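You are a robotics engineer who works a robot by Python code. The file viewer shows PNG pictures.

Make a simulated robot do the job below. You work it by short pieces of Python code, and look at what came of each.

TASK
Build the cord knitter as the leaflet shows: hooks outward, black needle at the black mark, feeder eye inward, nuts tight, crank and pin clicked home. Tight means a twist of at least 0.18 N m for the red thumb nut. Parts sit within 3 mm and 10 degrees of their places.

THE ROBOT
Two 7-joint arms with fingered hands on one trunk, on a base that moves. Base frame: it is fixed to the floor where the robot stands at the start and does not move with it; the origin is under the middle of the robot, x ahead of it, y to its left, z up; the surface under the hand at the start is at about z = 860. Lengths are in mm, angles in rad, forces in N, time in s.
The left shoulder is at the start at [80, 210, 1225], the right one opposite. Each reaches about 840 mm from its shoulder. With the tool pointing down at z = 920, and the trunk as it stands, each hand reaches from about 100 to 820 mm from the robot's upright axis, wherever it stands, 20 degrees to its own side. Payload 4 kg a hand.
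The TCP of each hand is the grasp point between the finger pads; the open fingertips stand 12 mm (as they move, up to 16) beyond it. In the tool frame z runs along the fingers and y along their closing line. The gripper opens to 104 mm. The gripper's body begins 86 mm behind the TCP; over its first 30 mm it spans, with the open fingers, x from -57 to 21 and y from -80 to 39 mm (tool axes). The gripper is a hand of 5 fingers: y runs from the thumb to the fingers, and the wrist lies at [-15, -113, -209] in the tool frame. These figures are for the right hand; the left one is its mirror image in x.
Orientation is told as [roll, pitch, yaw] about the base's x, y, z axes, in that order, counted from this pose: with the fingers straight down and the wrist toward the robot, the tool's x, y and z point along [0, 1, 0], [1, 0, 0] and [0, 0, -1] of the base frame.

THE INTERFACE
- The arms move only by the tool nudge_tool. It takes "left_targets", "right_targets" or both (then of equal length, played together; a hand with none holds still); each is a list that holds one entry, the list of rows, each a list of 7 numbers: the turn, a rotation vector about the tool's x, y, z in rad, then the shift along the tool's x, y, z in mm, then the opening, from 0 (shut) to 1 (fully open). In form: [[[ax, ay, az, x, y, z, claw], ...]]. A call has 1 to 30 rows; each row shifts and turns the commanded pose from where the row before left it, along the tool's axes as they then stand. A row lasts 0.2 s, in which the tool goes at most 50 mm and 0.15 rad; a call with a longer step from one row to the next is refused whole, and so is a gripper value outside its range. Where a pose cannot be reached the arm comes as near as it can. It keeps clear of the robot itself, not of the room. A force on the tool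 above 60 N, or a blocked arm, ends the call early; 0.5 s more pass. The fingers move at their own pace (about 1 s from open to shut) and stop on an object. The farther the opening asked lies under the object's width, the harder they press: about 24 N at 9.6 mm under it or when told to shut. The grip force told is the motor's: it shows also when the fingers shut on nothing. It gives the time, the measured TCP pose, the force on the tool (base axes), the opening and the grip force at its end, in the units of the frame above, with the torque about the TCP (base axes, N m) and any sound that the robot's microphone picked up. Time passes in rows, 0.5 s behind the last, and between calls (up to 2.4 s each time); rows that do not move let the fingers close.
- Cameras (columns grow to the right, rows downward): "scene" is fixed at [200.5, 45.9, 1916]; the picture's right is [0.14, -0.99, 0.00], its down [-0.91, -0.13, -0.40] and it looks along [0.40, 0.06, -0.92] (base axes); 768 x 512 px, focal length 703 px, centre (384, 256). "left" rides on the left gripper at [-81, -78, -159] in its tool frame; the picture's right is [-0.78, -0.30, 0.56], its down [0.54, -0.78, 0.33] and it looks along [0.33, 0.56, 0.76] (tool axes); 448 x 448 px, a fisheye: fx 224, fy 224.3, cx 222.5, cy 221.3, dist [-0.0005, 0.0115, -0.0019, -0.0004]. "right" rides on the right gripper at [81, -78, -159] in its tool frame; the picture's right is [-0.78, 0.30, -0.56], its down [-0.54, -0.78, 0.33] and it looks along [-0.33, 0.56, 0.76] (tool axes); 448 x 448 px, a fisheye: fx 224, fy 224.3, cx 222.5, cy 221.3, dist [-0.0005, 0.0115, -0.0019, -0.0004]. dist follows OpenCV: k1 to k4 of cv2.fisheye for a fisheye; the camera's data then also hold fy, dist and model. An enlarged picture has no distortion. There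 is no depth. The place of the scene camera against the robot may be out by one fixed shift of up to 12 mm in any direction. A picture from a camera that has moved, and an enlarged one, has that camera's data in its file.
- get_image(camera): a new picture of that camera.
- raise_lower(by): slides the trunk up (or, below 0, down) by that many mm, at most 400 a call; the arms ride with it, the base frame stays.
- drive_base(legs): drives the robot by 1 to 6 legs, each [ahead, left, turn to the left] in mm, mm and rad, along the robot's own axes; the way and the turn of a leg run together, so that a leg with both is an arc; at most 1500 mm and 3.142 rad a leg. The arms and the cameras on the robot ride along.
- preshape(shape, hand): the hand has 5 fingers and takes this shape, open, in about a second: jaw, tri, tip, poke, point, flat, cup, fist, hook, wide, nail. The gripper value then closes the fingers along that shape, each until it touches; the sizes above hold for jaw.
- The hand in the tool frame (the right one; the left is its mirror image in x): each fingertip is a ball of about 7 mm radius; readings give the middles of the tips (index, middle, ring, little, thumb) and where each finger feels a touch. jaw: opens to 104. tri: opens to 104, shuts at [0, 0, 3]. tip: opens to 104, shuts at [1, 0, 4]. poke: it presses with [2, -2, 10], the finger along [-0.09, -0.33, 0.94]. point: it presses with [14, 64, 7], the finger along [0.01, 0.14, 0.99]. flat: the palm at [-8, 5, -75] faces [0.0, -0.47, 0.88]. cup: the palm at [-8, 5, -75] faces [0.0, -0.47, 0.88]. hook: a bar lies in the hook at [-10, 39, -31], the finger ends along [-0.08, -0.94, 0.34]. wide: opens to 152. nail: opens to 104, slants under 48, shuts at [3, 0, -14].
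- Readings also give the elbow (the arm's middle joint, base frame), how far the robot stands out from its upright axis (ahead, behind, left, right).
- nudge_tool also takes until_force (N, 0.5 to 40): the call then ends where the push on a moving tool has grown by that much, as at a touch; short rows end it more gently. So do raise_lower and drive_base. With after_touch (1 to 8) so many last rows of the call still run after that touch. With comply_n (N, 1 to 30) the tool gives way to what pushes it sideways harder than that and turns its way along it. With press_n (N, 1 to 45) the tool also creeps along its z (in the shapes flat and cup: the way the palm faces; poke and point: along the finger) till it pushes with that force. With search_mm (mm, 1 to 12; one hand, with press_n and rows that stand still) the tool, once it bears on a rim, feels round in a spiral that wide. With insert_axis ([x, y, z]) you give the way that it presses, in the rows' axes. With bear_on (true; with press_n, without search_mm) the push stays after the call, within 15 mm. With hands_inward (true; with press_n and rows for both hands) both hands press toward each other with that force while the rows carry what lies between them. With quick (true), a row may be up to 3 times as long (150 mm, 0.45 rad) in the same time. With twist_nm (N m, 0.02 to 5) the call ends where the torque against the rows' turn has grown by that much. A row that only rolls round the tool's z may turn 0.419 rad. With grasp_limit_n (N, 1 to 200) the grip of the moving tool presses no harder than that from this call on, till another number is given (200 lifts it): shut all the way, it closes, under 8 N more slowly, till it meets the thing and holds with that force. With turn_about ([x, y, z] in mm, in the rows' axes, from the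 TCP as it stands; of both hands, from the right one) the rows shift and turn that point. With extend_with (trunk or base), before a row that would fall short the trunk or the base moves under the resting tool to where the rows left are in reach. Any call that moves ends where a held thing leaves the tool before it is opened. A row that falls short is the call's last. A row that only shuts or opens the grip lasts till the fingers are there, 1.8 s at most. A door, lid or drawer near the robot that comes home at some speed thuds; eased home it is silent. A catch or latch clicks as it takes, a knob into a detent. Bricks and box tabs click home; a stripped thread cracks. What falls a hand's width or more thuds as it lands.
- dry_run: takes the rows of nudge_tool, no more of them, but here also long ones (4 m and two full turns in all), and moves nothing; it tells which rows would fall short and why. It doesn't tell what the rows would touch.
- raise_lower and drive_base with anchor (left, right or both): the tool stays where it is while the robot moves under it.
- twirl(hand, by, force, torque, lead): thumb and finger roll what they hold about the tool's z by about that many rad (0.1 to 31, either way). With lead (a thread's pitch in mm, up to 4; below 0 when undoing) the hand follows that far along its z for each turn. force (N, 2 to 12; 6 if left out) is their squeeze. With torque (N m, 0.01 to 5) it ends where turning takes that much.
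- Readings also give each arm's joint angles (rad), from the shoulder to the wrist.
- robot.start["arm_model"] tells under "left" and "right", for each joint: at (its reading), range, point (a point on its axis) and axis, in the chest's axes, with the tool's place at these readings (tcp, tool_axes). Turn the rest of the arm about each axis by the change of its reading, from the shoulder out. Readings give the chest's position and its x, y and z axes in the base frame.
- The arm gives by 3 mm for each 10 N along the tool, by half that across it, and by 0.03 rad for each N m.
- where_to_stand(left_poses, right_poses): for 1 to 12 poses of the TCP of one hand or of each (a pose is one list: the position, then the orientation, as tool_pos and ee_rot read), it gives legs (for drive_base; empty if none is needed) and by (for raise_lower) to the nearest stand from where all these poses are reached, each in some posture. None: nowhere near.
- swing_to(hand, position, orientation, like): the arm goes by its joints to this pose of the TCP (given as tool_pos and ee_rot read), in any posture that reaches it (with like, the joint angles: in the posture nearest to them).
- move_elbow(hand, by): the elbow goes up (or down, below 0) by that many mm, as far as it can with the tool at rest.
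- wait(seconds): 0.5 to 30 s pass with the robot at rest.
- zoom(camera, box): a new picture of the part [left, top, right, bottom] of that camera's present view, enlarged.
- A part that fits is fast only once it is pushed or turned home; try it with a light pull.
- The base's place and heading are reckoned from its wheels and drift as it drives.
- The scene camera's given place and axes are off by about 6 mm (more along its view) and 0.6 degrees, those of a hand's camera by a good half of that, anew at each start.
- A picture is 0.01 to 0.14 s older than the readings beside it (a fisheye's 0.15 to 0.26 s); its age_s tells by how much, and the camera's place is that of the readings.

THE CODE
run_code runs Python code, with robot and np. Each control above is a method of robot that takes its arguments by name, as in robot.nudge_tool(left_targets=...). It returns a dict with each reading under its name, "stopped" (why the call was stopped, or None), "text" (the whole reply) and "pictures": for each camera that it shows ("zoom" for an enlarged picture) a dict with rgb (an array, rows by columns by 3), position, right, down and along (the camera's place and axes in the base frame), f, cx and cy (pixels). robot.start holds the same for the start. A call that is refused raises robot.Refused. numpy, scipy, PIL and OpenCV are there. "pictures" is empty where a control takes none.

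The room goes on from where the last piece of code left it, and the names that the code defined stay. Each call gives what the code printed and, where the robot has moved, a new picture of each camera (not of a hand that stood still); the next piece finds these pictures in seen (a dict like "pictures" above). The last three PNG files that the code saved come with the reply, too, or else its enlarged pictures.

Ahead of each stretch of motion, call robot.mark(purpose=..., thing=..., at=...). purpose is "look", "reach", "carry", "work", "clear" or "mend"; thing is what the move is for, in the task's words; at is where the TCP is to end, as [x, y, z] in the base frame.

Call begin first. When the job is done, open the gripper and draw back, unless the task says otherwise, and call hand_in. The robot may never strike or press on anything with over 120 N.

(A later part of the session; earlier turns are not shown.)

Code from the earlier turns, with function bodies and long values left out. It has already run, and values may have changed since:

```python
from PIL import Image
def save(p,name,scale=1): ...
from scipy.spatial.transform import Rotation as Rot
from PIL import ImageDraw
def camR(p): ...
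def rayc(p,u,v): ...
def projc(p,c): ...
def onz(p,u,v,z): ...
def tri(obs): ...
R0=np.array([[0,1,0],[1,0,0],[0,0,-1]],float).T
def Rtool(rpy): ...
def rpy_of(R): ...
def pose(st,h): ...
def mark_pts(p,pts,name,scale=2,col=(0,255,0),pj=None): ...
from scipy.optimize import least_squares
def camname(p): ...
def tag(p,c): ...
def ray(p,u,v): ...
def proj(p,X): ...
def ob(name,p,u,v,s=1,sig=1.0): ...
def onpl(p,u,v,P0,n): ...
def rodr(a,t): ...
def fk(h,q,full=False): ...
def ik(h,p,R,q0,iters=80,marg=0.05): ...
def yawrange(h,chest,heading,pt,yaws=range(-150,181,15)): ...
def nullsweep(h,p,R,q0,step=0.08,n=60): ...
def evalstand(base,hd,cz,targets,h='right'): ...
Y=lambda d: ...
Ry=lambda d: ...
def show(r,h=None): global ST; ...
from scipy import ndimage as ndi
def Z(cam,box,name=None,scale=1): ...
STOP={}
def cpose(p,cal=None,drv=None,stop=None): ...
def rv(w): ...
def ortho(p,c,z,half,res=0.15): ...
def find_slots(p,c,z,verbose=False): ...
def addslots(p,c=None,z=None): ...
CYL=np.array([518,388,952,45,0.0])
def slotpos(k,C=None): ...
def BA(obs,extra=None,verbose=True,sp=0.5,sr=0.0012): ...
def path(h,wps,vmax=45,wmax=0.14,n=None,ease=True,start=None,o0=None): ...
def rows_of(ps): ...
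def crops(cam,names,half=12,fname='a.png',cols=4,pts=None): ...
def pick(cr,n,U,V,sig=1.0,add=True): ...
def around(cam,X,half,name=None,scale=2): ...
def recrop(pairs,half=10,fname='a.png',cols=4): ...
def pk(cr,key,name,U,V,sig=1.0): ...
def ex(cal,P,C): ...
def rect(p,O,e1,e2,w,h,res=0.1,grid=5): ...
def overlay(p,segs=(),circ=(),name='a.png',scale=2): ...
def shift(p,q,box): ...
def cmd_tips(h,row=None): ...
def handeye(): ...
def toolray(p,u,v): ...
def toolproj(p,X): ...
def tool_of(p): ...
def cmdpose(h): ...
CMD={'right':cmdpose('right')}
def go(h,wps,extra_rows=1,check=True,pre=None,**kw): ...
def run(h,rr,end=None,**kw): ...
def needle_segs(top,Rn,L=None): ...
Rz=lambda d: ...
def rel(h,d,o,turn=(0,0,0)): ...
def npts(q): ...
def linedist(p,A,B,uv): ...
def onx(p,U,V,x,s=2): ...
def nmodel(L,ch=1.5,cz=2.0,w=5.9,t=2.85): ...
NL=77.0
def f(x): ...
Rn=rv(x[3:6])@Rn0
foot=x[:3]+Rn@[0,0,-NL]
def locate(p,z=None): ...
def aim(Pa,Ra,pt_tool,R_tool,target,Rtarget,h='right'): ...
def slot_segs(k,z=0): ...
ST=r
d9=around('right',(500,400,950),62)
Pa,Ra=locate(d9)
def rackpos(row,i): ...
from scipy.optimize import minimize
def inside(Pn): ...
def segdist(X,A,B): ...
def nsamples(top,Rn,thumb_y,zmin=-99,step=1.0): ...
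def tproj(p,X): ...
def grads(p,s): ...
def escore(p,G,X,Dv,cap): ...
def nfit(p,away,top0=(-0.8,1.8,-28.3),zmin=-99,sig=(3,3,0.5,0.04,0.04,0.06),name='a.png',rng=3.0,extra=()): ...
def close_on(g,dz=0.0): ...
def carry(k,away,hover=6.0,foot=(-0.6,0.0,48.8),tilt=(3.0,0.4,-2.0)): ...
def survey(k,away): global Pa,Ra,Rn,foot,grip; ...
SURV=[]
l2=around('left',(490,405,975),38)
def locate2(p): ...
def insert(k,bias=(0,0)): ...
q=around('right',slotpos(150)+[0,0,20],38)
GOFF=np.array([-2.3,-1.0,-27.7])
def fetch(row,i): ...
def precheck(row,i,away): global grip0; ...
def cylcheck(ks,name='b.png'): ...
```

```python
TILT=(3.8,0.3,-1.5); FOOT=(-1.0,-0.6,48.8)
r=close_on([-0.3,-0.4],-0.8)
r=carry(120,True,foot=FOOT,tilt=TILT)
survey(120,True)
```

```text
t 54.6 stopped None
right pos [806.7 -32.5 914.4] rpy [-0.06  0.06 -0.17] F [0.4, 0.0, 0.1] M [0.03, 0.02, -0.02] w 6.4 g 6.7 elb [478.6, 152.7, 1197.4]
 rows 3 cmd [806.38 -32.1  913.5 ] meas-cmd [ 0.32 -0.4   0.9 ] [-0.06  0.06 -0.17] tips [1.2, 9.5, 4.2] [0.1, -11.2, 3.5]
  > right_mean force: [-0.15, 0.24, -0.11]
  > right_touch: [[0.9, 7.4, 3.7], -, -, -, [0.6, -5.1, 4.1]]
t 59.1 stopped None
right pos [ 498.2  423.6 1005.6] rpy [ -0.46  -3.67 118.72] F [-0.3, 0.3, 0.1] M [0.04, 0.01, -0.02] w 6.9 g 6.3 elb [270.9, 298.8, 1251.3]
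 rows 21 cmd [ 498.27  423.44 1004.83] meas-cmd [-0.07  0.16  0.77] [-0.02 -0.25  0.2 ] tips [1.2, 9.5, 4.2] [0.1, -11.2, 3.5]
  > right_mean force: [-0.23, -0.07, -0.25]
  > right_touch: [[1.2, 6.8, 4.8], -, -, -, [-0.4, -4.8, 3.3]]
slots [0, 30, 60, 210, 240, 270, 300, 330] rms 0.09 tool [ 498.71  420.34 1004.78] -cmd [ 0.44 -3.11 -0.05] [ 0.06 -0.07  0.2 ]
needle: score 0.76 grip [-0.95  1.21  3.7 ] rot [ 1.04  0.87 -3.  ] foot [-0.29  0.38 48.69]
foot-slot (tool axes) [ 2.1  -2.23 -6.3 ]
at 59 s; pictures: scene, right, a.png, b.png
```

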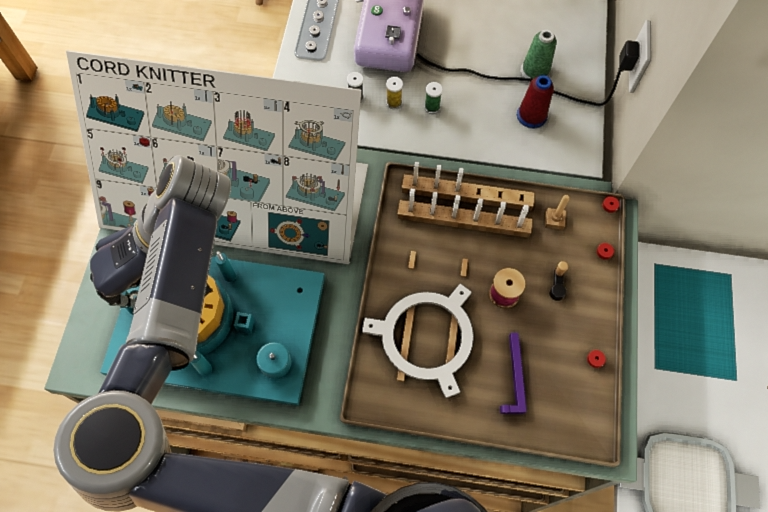

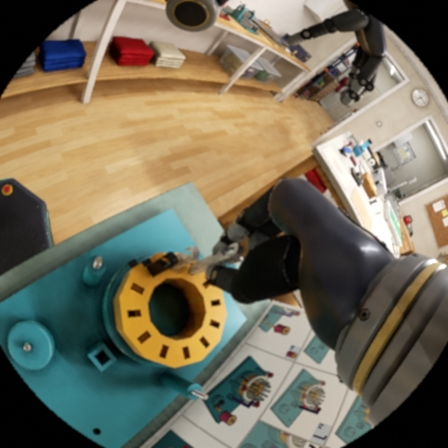

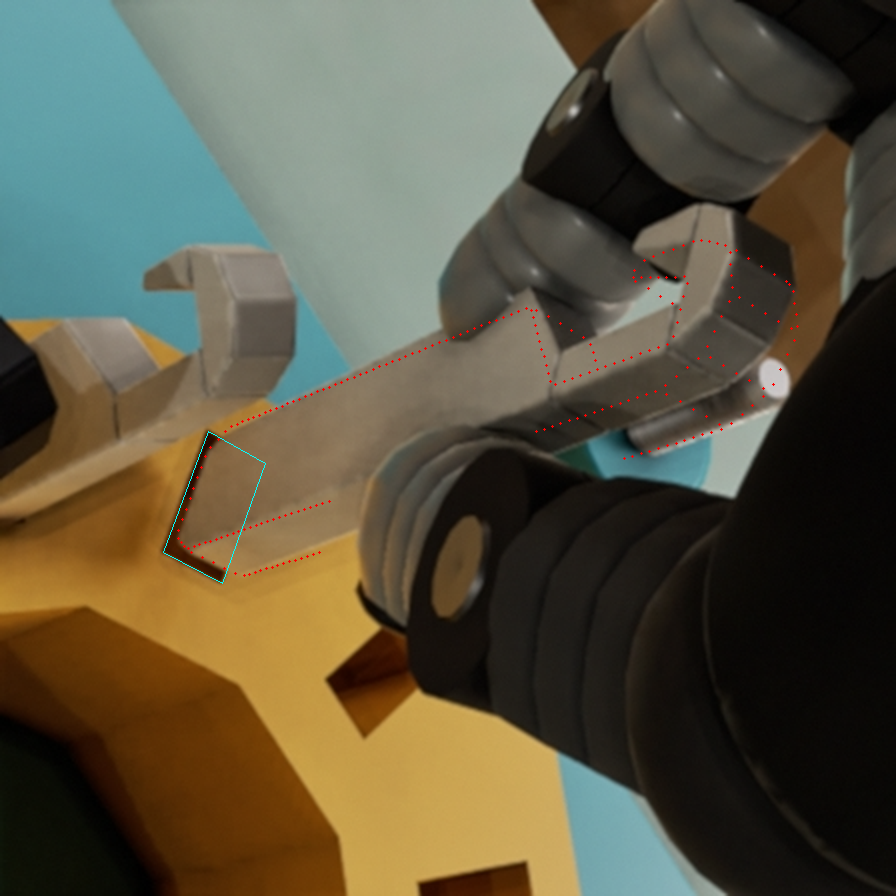

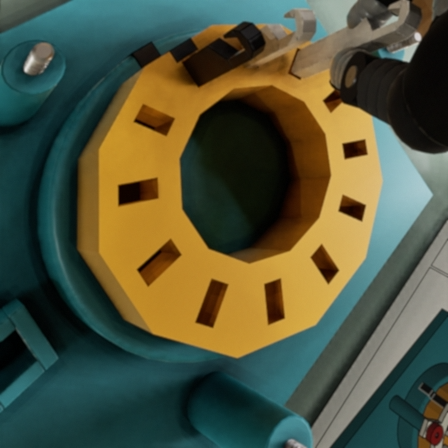

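```python
def nfit(p,away,top0=(-0.8,1.8,-28.3),zmin=-99,sig=(3,3,0.5,0.07,0.04,0.06),name='a.png',rng=3.0,extra=(),tilts=(0,2,4,6)):
    Rn0=R0.T@Rz(0 if away else 180); top0=np.array(top0,float); gp=np.array([0,0,-32.])
    S,D=nsamples(top0,Rn0,ST['right_fingertips'][4][1],zmin); sig=np.array(sig)
    def place(x):
        R=rv(x[3:])@Rn0; return top0+Rn0@gp+x[:3]-R@gp,R
    def cost(y,G):
        top,R=place(y*sig); return -escore(p,G,top+S@R.T,D@R.T,5.0)+0.004*(y@y)
    G3=grads(p,2.5); G1=grads(p,1.3); cand=[]
    for tl in np.radians(tilts):
        b=min(((cost(np.r_[a,b,0,tl,0,0]/sig,G3),a,b) for a in np.arange(-rng,rng+.1,.5) for b in np.arange(-rng,rng+.1,.5)))
        y=np.r_[b[1],b[2],0,tl,0,0]/sig
        for G in (G3,G1): y=minimize(cost,y,args=(G,),method='BFGS',options=dict(eps=1e-3,maxiter=60,gtol=1e-4)).x
        cand.append((cost(y,G1),tuple(y)))
    c,y=min(cand); y=np.array(y); global SCORE; SCORE=-c
    top,R=place(y*sig); ft=top+R@[0,0,-NL]
    print('needle: score %.2f'%-c,'grip',top+R@gp,'rot',np.degrees((y*sig)[3:]),'foot',ft)
    if name:
        im=Image.fromarray(overlay(p,segs=extra,name=None)); d=ImageDraw.Draw(im)
        for u,v in tproj(p,top+S@R.T)*2: d.ellipse([u-1,v-1,u+1,v+1],fill=(255,0,0))
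        im.resize((672,672),Image.LANCZOS).save(name)
    return top+R@gp,ft,R
def survey(k,away):
    global Pa,Ra,foot,Rn,grip
    p=around('right',CYL[:3],68); Pa,Ra=locate(p); p['cmd']=CMD['right']; SURV.append(p)
    q=around('right',Pa+Ra@[0,0,8],38)
    grip,foot,Rn=nfit(q,away,extra=slot_segs(k))
    print('foot-slot (tool axes)',Ra.T@(Pa+Ra@foot-slotpos(k)))
SURV.pop(); survey(120,True)
```

```text
slots [0, 30, 60, 210, 240, 270, 300, 330] rms 0.06 tool [ 498.73  420.35 1004.8 ] -cmd [ 0.45 -3.1  -0.03] [ 0.05 -0.06  0.19]
needle: score 1.29 grip [-0.78  2.95  3.99] rot [ 3.68  0.39 -2.14] foot [-0.53  0.06 48.89]
foot-slot (tool axes) [ 1.85 -2.56 -6.11]
at 59 s; pictures: a.png
```

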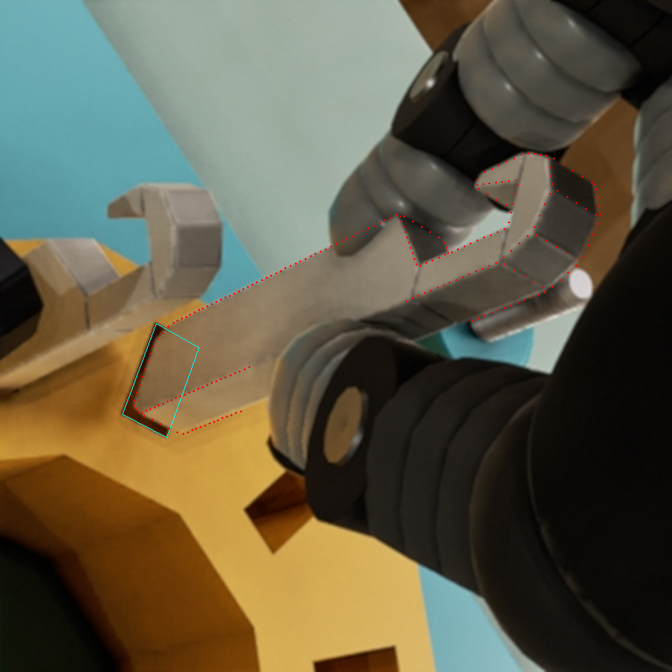

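```python
dp=insert(120,(0,0.4))
assert dp>20
r=fetch('b',3); precheck('b',3,False); cylcheck([180,150,120])
```

```text
t 62.9 stopped None
right pos [498.3 428.6 970. ] rpy [ -0.17  -3.67 117.74] F [0.0, 0.0, 1.0] M [0.01, -0.03, -0.01] w 4.1 g 6.2 elb [271.2, 298.0, 1231.7]
 rows 14 cmd [498.15 427.55 970.1 ] meas-cmd [ 0.15  1.05 -0.1 ] [-0.02  0.07  0.21] tips [1.9, 9.5, 4.5] [0.8, -10.7, 3.4]
  > right_touch: [[1.9, 6.2, 3.3], -, -, -, [1.3, -5.4, 4.1]]
DEPTH 28.8
t 68.7 stopped None
right pos [809.9   6.3 914.9] rpy [ 0.   -0.11 -0.06] F [-0.7, -0.8, 0.4] M [-0.01, -0.01, 0.02] w 24.1 g 0.1 elb [463.7, 171.0, 1187.5]
 rows 21 cmd [808.24   3.82 914.3 ] meas-cmd [1.66 2.48 0.6 ] [-0.   -0.11 -0.06] tips [0.8, 18.4, 3.6] [-0.2, -18.6, 1.9]
  > right_mean force: [-0.06, -0.23, -0.14]
needle: score 1.85 grip [-1.42 -0.63  3.9 ] rot [ 0.44 -0.05  1.25] foot [-1.45 -0.97 48.9 ]
at 69 s; pictures: scene, right, a.png, b.png
```

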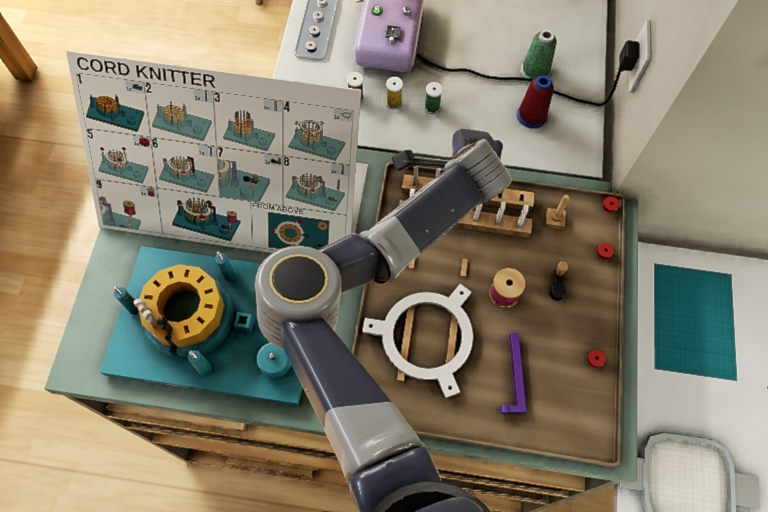

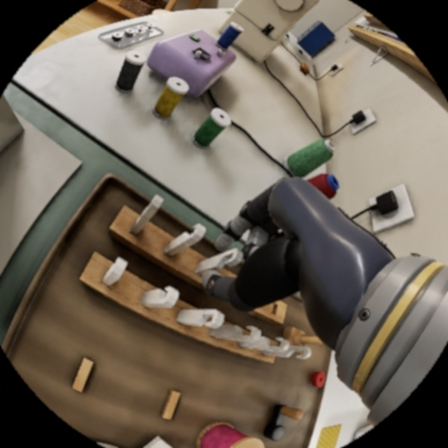

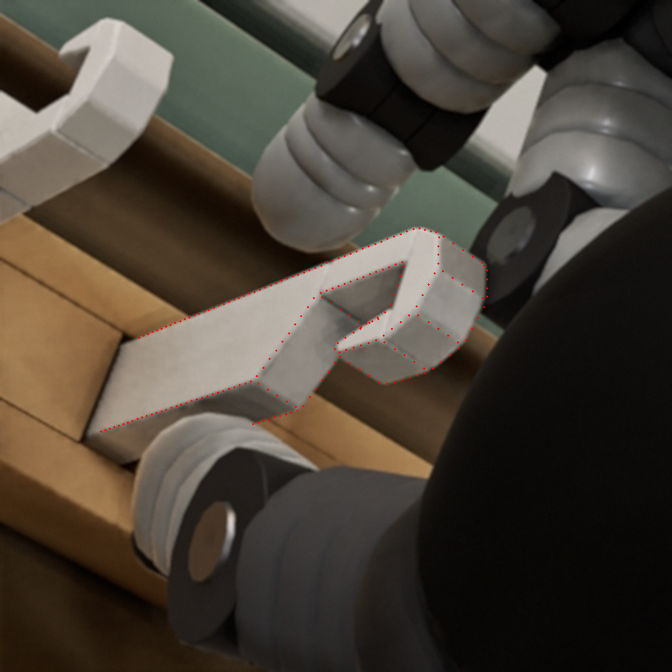

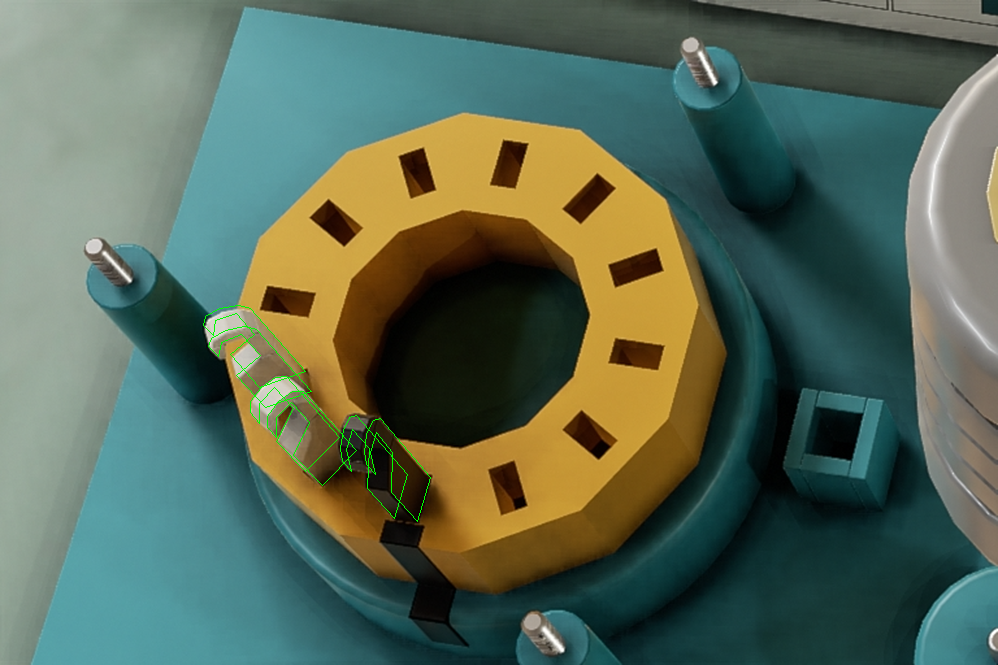

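```python
GOFF=np.array([-4.0,-1.2,-28.0])
def carry(k,away,hover=5.0,foot=FOOT,tilt=TILT):
    C0,Rc=CMD['right']; yaw=(k if away else k-180); yaw=(yaw+170)%360-170; R=Y(yaw)@rv(np.radians(tilt)).T
    off=np.array([1.1,-0.6,0])+Rz(yaw)@[-1.3,1.73,0]
    Pe=slotpos(k)+[0,0,hover]-R@np.array(foot)-off
    robot.mark(purpose='carry',thing='white needle',at=list(map(float,Pe)))
    up=np.array([Pe[0],Pe[1],1060.]); v=up-[640,130,1060]; v[2]=0; v/=np.linalg.norm(v)
    return go('right',[(C0+[0,0,24],Rc,0),(C0+[-3,0,85],Rc,0),((min(700,C0[0]-70),min(C0[1]+60,85),1040),Y(yaw*.25),0),((605,190,1062),Y(yaw*.58),0),(up-25*v+[0,0,6],Y(yaw*.95),0),(up-[0,0,12],R,0),(Pe,R,0)],extra_rows=2,wmax=0.148,vmax=48)
r=close_on(grip0,-0.3)
r=carry(210,False,tilt=(3.0,0.4,-1.5))
survey(210,False)
```

```text
t 70.6 stopped None
right pos [805.5   4.  914.1] rpy [ 0.   -0.11 -0.06] F [0.3, 0.3, 0.2] M [-0.02, 0.0, 0.01] w 10.5 g 6.4 elb [464.4, 173.3, 1184.9]
 rows 3 cmd [806.49   3.24 914.  ] meas-cmd [-0.99  0.76  0.1 ] [-0.   -0.11 -0.06] tips [1.4, 10.1, 4.6] [1.1, -13.0, 1.9]
  > right_mean force: [0.37, 0.31, 0.11]
  > right_touch: [[0.7, 5.0, 3.0], -, -, -, [0.5, -7.2, 0.9]]
t 75.3 stopped None
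right pos [ 478.6  365.9 1002.2] rpy [-0.29 -3.15 28.42] F [0.0, 0.0, 0.0] M [-0.03, 0.03, 0.03] w 9.3 g 6.9 elb [75.5, 263.6, 1194.5]
 rows 18 cmd [ 479.93  365.5  1003.86] meas-cmd [-1.33  0.4  -1.66] [ 0.14 -0.09 -0.09] tips [1.4, 10.1, 4.6] [0.9, -13.1, 2.1]
  > right_mean force: [-0.12, 0.08, 0.13]
  > right_touch: [[1.1, 4.6, 3.7], -, -, -, [0.9, -6.7, 3.4]]
slots [0, 30] rms 0.02 tool [ 477.63  366.76 1003.44] -cmd [-2.3   1.27 -0.42] [0.   0.03 0.01]
needle: score 1.63 grip [-0.56  1.36  3.92] rot [3.89 0.33 0.04] foot [-0.29 -1.69 48.81]
foot-slot (tool axes) [ 2.26 -1.62 -4.61]
at 75 s; pictures: scene, right, a.png
```

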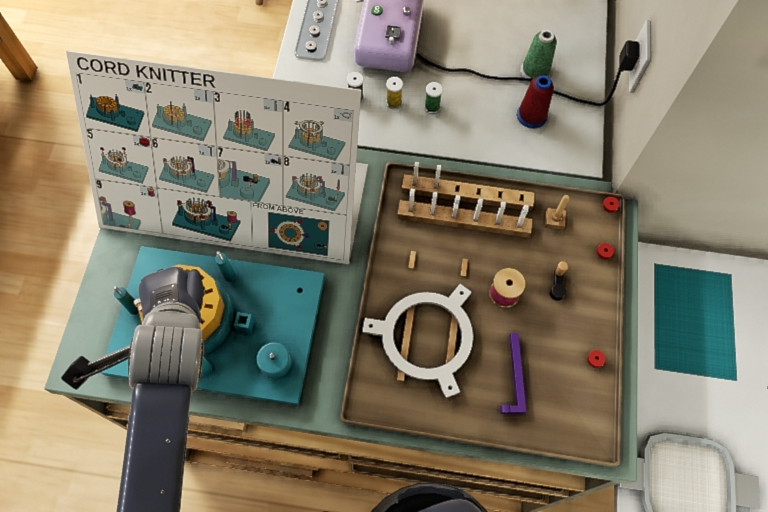

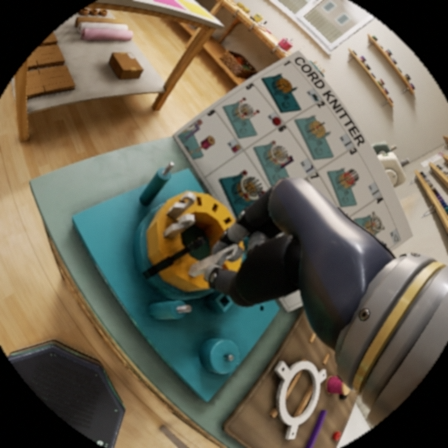

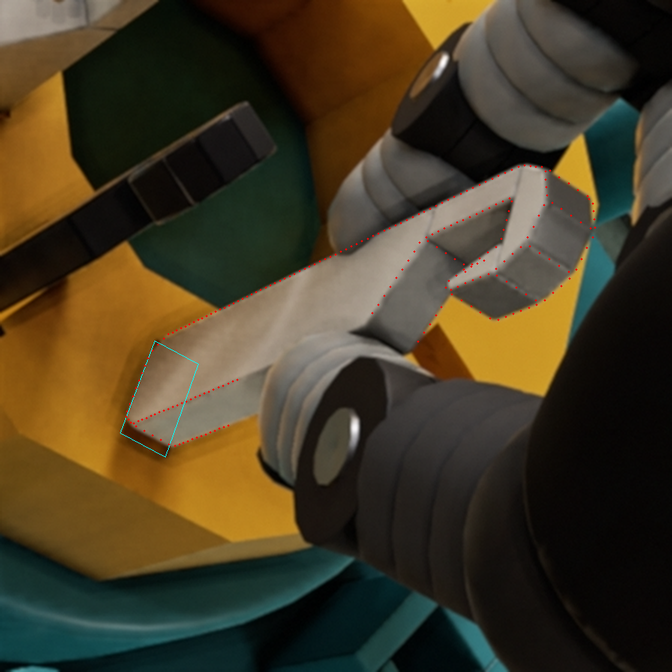

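```python
def cyl_edges(ao,ai,step=1.5,slots=range(0,360,30)):
    S=[];D=[]
    def seg(A,B):
        Ln=np.linalg.norm(B-A); n=max(2,int(Ln/step))
        for t in (np.arange(n)+.5)/n: S.append(A+t*(B-A)); D.append((B-A)/Ln)
    for k in range(0,360,30):
        R=Rz(k+np.degrees(CYL[4]))
        for a in (ao,ai):
            h=a*np.tan(np.pi/12)*0.92; seg(CYL[:3]+R@[a,-h,0],CYL[:3]+R@[a,h,0])
        if k in slots:
            c=[slotpos(k)+R@[a*6.3,b*3.3,0] for a,b in [(-1,-1),(1,-1),(1,1),(-1,1),(-1,-1)]]
            for i in range(4): seg(c[i],c[i+1])
    return np.array(S),np.array(D)
def wscore(p,G,X,Dv,o,R,cap=5.0):
    def pj(X):
        C=(X-o)@R; return np.c_[p['cx']+p['f']*C[:,0]/C[:,2],p['cy']+p['f']*C[:,1]/C[:,2]]
    u=pj(X); e=pj(X+0.5*Dv)-u; e/=np.linalg.norm(e,axis=1)[:,None]; co=[u[:,1]-.5,u[:,0]-.5]
    g=np.sqrt(sum((-e[:,1]*ndi.map_coordinates(G[0][c],co,order=1)+e[:,0]*ndi.map_coordinates(G[1][c],co,order=1))**2 for c in range(3)))
    return np.mean(np.log1p(g/cap))
for p in SURV[:2]+[d9]:
    G=grads(p,1.2); o,R=cpose(p)
    s=minimize(lambda a:-wscore(p,G,*cyl_edges(a[0],a[1],slots=[]),o,R),[56.8,30.6],method='Nelder-Mead',options=dict(initial_simplex=[[56.8,30.6],[57.1,30.6],[56.8,30.9]],xatol=.01)); print(s.x,s.fun)
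AO,AI=s.x
def locate_e(p,free,name=None):
    key=(p['cam'],p['stop']); S,D=cyl_edges(AO,AI,slots=free); t,Rc=handeye(); Pc,Rcm=CMD['right']
    yaw=np.degrees(rpy_of(Rcm)[2]); P0=Pc+np.array([1.1,-0.6,0])+Rz(yaw)@[-1.3,1.73,0]; piv=Rcm@[0,0,55.]
    sig=np.array([2,2,0.8,.003,.003,.003])
    def cam(y):
        x=y*sig; Q=rv(x[3:]); Rt=Q@Rcm; P=P0+x[:3]+piv-Q@piv; return P+Rt@t,Rt@Rc,P,Rt
    def cost(y,G):
        o,R,_,_=cam(y); return -wscore(p,G,S,D,o,R)+0.002*(y@y)
    G=grads(p,2.0); b=min((cost(np.r_[a,b,0,0,0,0]/sig,G),a,b) for a in np.arange(-4,4.1,.5) for b in np.arange(-4,4.1,.5))
    y=np.r_[b[1],b[2],0,0,0,0]/sig
    for G in (G,grads(p,1.0)): y=minimize(cost,y,args=(G,),method='BFGS',options=dict(eps=1e-3,maxiter=80,gtol=1e-5)).x
    o,R,P,Rt=cam(y)
    o0,R0_=cpose(p,stop={}); Q=R@R0_.T; pv=o0+R0_@[0,0,190]; STOP[key]=np.r_[Rot.from_matrix(Q).as_rotvec(),o-(pv+Q@(o0-pv))]
    print('edges score %.2f'%-cost(y,G),'tool',P,'-cmd',P-Pc,np.degrees(Rot.from_matrix(Rt@Rcm.T).as_rotvec()))
    return P,Rt
FREE=[0,30,60,90,210,240,270,300,330]
Pa,Ra=locate_e(SURV[-1],FREE); print('foot-slot (tool axes)',Ra.T@(Pa+Ra@foot-slotpos(210)))
S,D=cyl_edges(AO,AI,slots=FREE); overlay(SURV[-1],segs=[[a-.3*d,a+.3*d] for a,d in zip(S,D)],name='a.png');
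```

```text
[57.28 30.99] -1.9446210399891304
[57.26 30.98] -1.9641205162898154
[57.2  30.94] -1.2262814426715065
edges score 1.42 tool [ 477.46  366.82 1003.16] -cmd [-2.47  1.32 -0.7 ] [ 0.07 -0.1  -0.03]
foot-slot (tool axes) [ 2.39 -1.63 -4.33]
at 75 s; pictures: a.png
```

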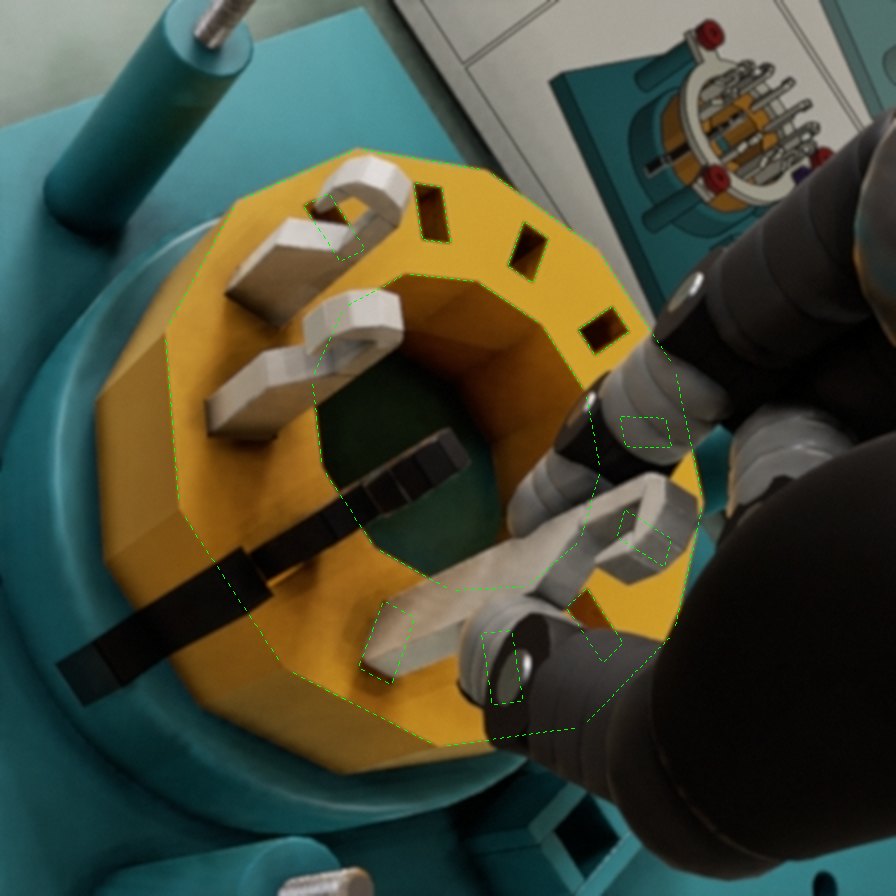

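```python
def survey(k,away):
    global Pa,Ra,foot,Rn,grip
    p=around('right',CYL[:3],68); Pa,Ra=locate_e(p,FREE); p['cmd']=CMD['right']; SURV.append(p)
    q=around('right',Pa+Ra@[0,0,8],38)
    grip,foot,Rn=nfit(q,away,extra=slot_segs(k))
    print('foot-slot (tool axes)',Ra.T@(Pa+Ra@foot-slotpos(k)))
DONE=[180,150,120]
def finish(k,nxt,bias=(0,0.3)):
    dp=insert(k,bias)
    assert dp>20,'not in'
    FREE.remove(k); DONE.append(k)
    if nxt: fetch(*nxt[:2]); precheck(*nxt); cylcheck(DONE)
finish(210,('b',4,True))
```

```text
t 77.3 stopped stopped in row 7 (right hand): the force on the tool changed by as much as was asked; the commanded pose now lies on the row's line, as far along as the tool got
right pos [482.  364.8 999.3] rpy [-0.29 -3.95 29.97] F [0.4, 0.3, 2.2] M [0.0, 0.03, 0.0] w 9.3 g 5.9 elb [77.1, 263.8, 1190.0]
 rows 14 cmd [ 482.7   364.1  1000.05] meas-cmd [-0.7   0.7  -0.75] [ 0.13 -0.14  0.05] tips [1.4, 10.1, 4.6] [1.2, -12.3, 2.5]
  > right_touch: [[1.2, 4.3, 3.5], -, -, -, [1.1, -6.6, 2.7]]
  > stopped in row 7 (right hand): the force on the tool changed by as much as was asked; the commanded pose now lies on the row's line, as far along as the tool got
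DEPTH -0.4
Traceback (most recent call last):
  File "code59", line 14, in <module>
    finish(210,('b',4,True))
    ~~~~~~^^^^^^^^^^^^^^^^^^
  File "code59", line 11, in finish
    assert dp>20,'not in'
           ^^^^^
AssertionError: not in
at 77 s; pictures: scene, right
```

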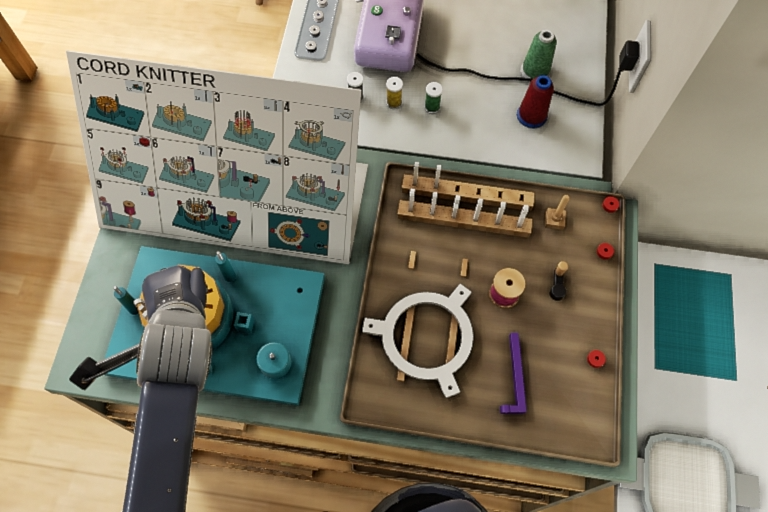

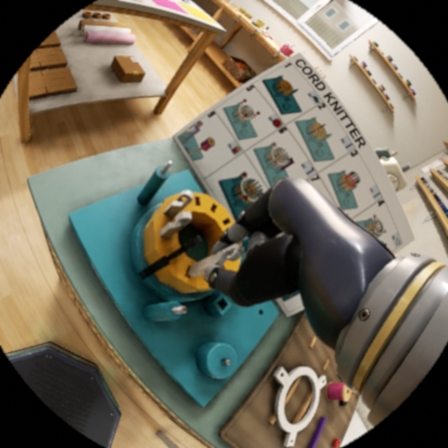

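```python
survey(210,False)
q=around('right',slotpos(210),38); 
im=rect(q,slotpos(210),Rz(30)@[0,-1,0],Rz(30)@[1,0,0],30,30,res=0.05,grid=0); Image.fromarray(im).save('b.png')
```

```text
edges score 1.46 tool [482.59 364.14 999.36] -cmd [-0.11  0.04 -0.69] [ 0.14 -0.11 -0.07]
needle: score 1.66 grip [-0.79  1.8   3.76] rot [5.24 0.77 0.24] foot [-0.18 -2.31 48.57]
foot-slot (tool axes) [-2.22  1.43 -0.53]
at 77 s; pictures: a.png, b.png
```

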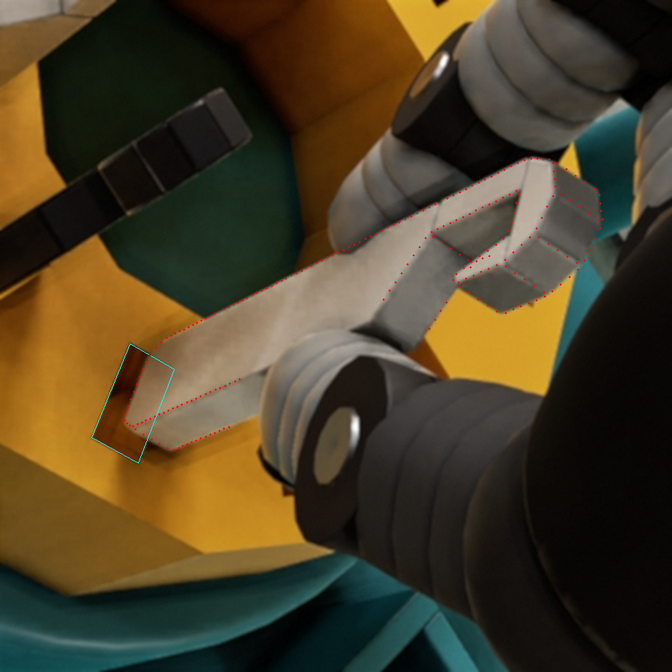

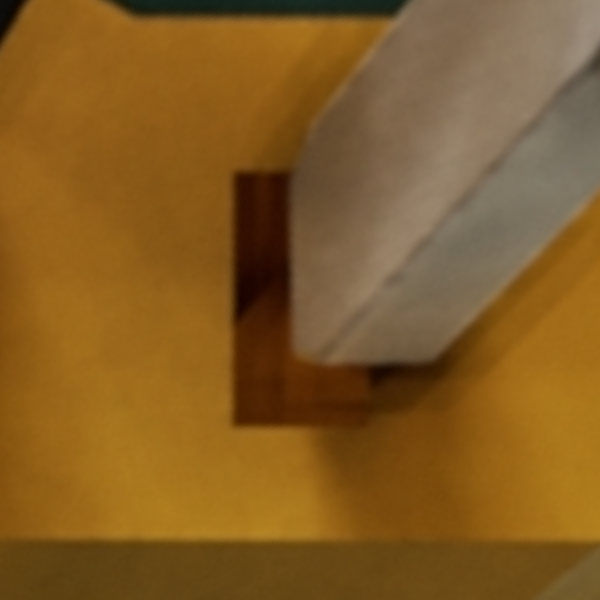

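```python
def insert(k,bias=(0,0),h0=2.5):
    Rk=Rz(k+np.degrees(CYL[4]))
    tgt=slotpos(k)+[0,0,h0]+Ra@[bias[0],bias[1],0]
    Pc,Rc=aim(Pa,Ra,foot,Rn,tgt,Rk); wp=[(Pc,Rc,0)]
    if Pc[2]>CMD['right'][0][2]: wp=[(np.r_[CMD['right'][0][:2]*.8+Pc[:2]*.2,Pc[2]],CMD['right'][1],0)]+wp
    ps=path('right',wp,start=CMD['right'],vmax=3,wmax=0.03,ease=False,n=2); z=Pc.copy(); ps.append((z,Rc,0))
    for s in [h0-1,1.5,2,3,5,5,4.5,3,2,2,2]: z=z-[0,0,s]; ps.append((z,Rc,0))
    r=run('right',rows_of(ps),until_force=3.0)
    depth=Pc[2]-CMD['right'][0][2]-h0; print('DEPTH %.1f'%depth)
    return depth
robot.mark(purpose='mend',thing='white needle',at=[481,366,972])
foot=foot+0.4*np.array([-0.38,0.36,1])
dp=insert(210,(0,0),2.0)
```

```text
t 81.0 stopped stopped in row 14 (right hand): the force on the tool changed by as much as was asked; the commanded pose now lies on the row's line, as far along as the tool got
right pos [477.8 366.5 974.5] rpy [-0.97 -5.1  30.37] F [0.8, 1.4, 0.4] M [0.01, 0.0, -0.02] w 10.1 g 6.5 elb [74.0, 246.5, 1128.1]
 rows 14 cmd [478.85 365.15 974.45] meas-cmd [-1.05  1.35  0.05] [-0.12 -0.09  0.18] tips [1.4, 10.1, 4.6] [0.8, -12.2, 2.1]
  > right_touch: [[1.1, 4.3, 4.3], -, -, -, [0.2, -6.8, 2.9]]
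  > stopped in row 14 (right hand): the force on the tool changed by as much as was asked; the commanded pose now lies on the row's line, as far along as the tool got
DEPTH 25.3
at 81 s; pictures: scene, right
```

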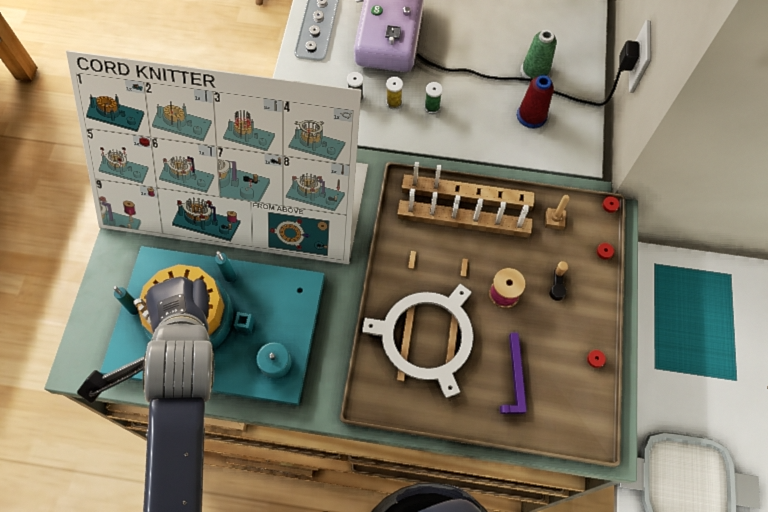

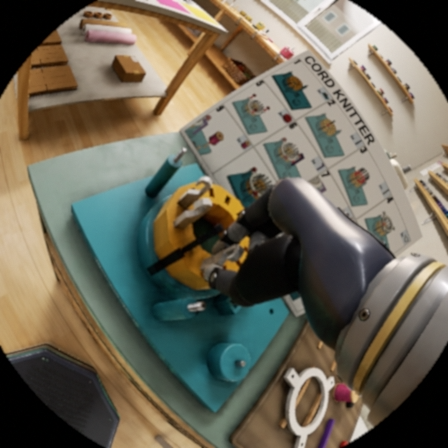

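```python
FREE.remove(210); DONE.append(210)
fetch('b',4); precheck('b',4,True); cylcheck(DONE); print(ST['chest position'])
```

```text
t 85.8 stopped None
right pos [807.3  41.6 914.3] rpy [-0.06  0.23  0.06] F [-0.1, 0.0, 0.4] M [0.0, 0.0, -0.01] w 20.1 g 0.2 elb [440.7, 191.3, 1143.7]
 rows 18 cmd [806.73  39.86 914.  ] meas-cmd [0.57 1.74 0.3 ] [-0.06  0.23  0.06] tips [-0.4, 17.2, 4.3] [-0.3, -17.6, 2.9]
  > right_mean force: [0.11, 0.23, -0.22]
needle: score 1.96 grip [-1.73  2.59  4.08] rot [ 0.22 -0.48  1.08] foot [-2.11  2.41 49.08]
[48.7, 147.8, 1222.4]
at 86 s; pictures: scene, right, a.png, b.png
```

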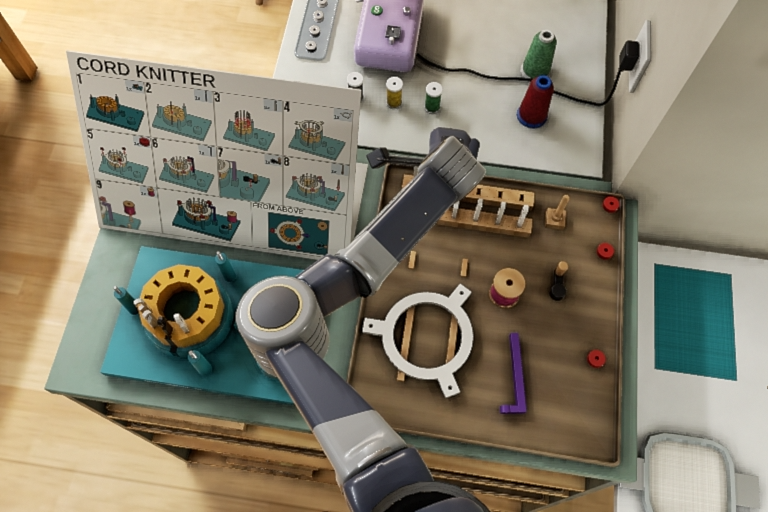

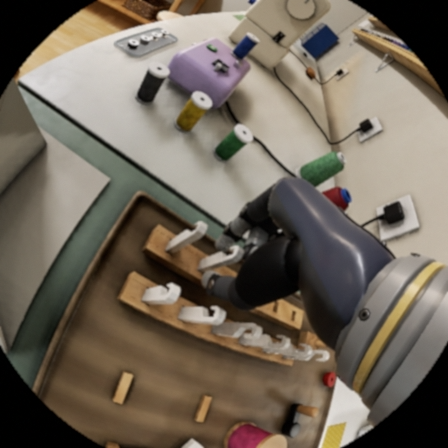

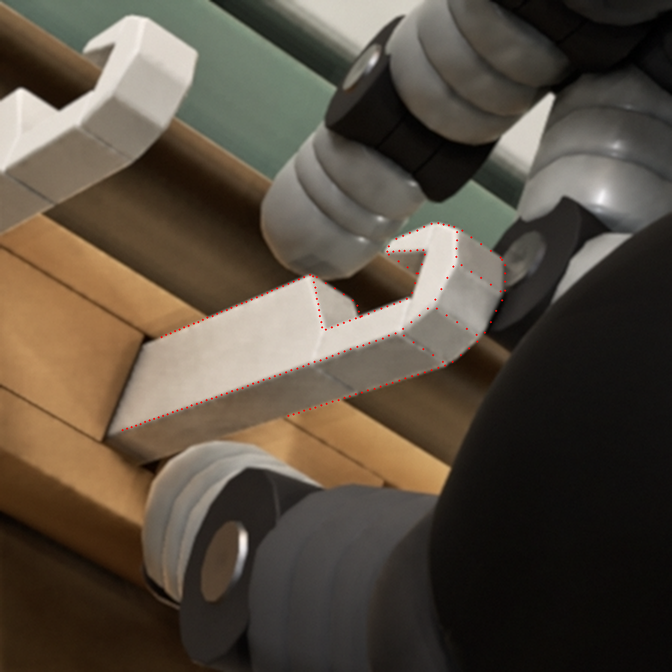

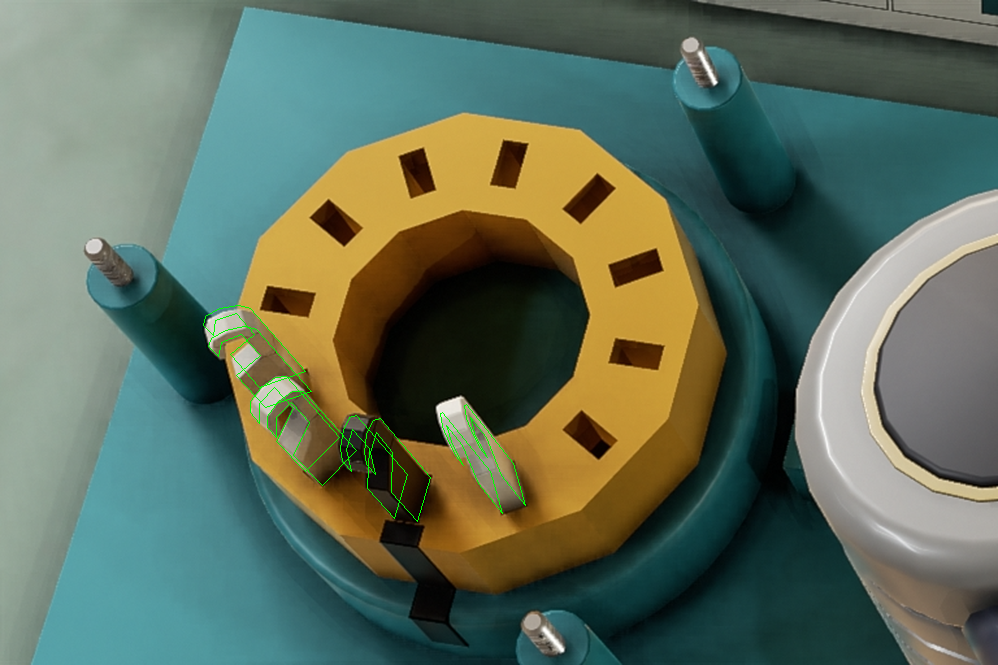

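```python
r=close_on(grip0,0.0)
r=carry(90,True)
p=around('right',CYL[:3],68); locate_e(p,FREE)
ST=robot.wait(seconds=0.8); print(ST['right_elbow'])
survey(90,True)
```

```text
t 87.4 stopped None
right pos [806.8  39.7 913.8] rpy [-0.06  0.23  0.06] F [0.5, 0.1, 0.0] M [-0.01, -0.02, 0.0] w 8.4 g 6.3 elb [440.7, 191.3, 1143.7]
 rows 3 cmd [807.14  39.04 914.  ] meas-cmd [-0.34  0.66 -0.2 ] [-0.06  0.23  0.06] tips [0.9, 9.8, 3.8] [-0.9, -12.2, 2.8]
  > right_mean force: [0.11, -0.16, -0.14]
  > right_touch: [[0.9, 5.0, 3.9], -, -, -, [0.5, -6.7, 2.9]]
t 91.9 stopped None
right pos [ 521.1  432.8 1004.5] rpy [-0.23 -3.5  88.64] F [-0.2, -0.4, -0.4] M [0.01, 0.01, 0.01] w 8.3 g 6.8 elb [231.4, 302.0, 1199.4]
 rows 19 cmd [ 520.01  432.42 1003.83] meas-cmd [1.09 0.38 0.67] [-0.31  0.03  0.13] tips [0.9, 9.8, 3.8] [-0.9, -12.2, 2.8]
  > right_mean force: [-0.08, -0.25, -0.12]
  > right_touch: [[0.7, 4.8, 3.9], -, -, -, [0.1, -7.0, 2.5]]
edges score 2.06 tool [ 520.37  430.48 1003.18] -cmd [ 0.35 -1.94 -0.65] [0.04 0.06 0.04]
[231.4, 302.0, 1199.4]
edges score 1.96 tool [ 521.06  430.1  1003.49] -cmd [ 1.04 -2.31 -0.34] [0.04 0.   0.05]
needle: score 1.48 grip [-1.8   2.14  4.17] rot [ 2.99 -0.11 -2.09] foot [-1.92 -0.21 49.11]
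foot-slot (tool axes) [-2.62  0.36 -4.36]
at 93 s; pictures: scene, right, a.png
```

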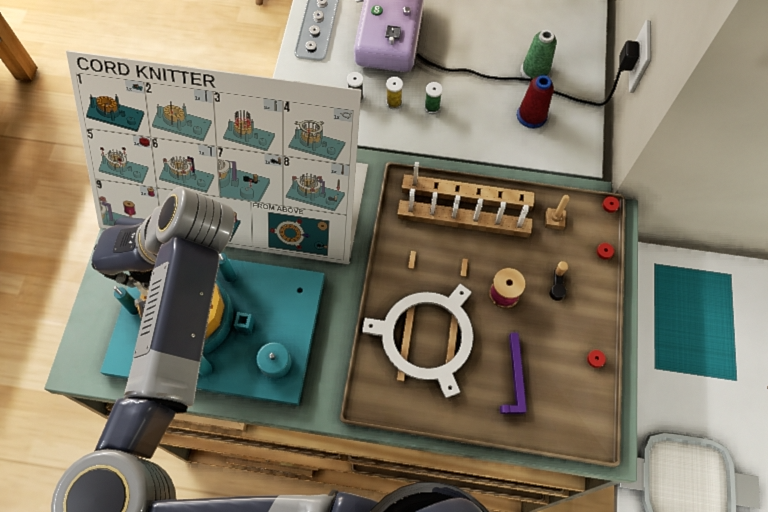

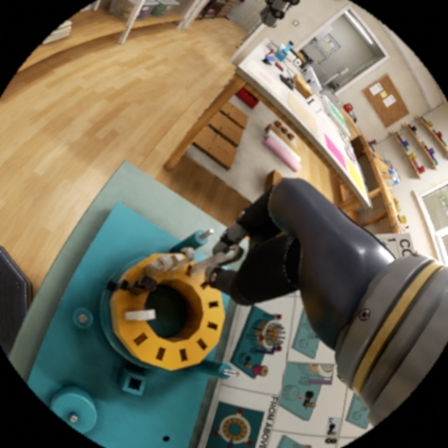

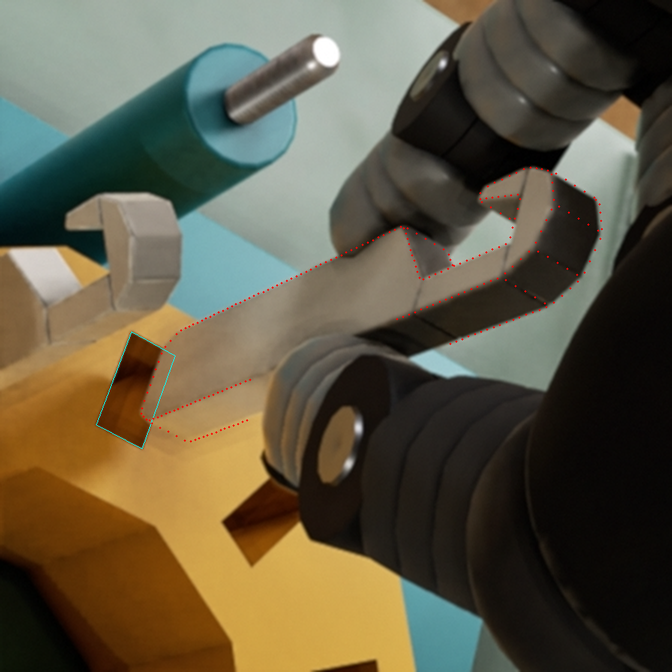

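```python
GOFF=np.array([-3.7,-1.6,-28.0])
finish(90,('b',5,True),(0,0.2))
```

```text
t 95.9 stopped None
right pos [519.2 433.4 971.1] rpy [ 0.23 -2.86 87.66] F [1.4, 0.2, 0.3] M [0.02, 0.01, -0.01] w 7.0 g 6.2 elb [229.3, 301.0, 1179.4]
 rows 14 cmd [517.9  433.2  970.45] meas-cmd [1.3  0.2  0.65] [-0.04  0.1  -0.04] tips [0.9, 9.8, 3.8] [-0.2, -12.4, 2.9]
  > right_touch: [[0.6, 4.9, 3.8], -, -, -, [1.3, -7.1, 2.8]]
DEPTH 29.1
t 101.4 stopped None
right pos [809.4  75.3 914. ] rpy [0.06 0.11 0.  ] F [0.2, 0.2, 0.0] M [0.04, 0.0, -0.03] w 19.3 g 0.0 elb [429.9, 206.1, 1151.6]
 rows 19 cmd [807.21  75.7  914.  ] meas-cmd [ 2.19 -0.4  -0.  ] [ 0.06  0.11 -0.  ] tips [0.0, 17.4, 3.8] [0.5, -17.8, 2.7]
  > right_mean force: [0.19, -0.07, -0.04]
needle: score 1.85 grip [-0.6   1.72  3.94] rot [0.26 0.36 1.11] foot [-0.32  1.52 48.94]
at 101 s; pictures: scene, right, a.png, b.png
```

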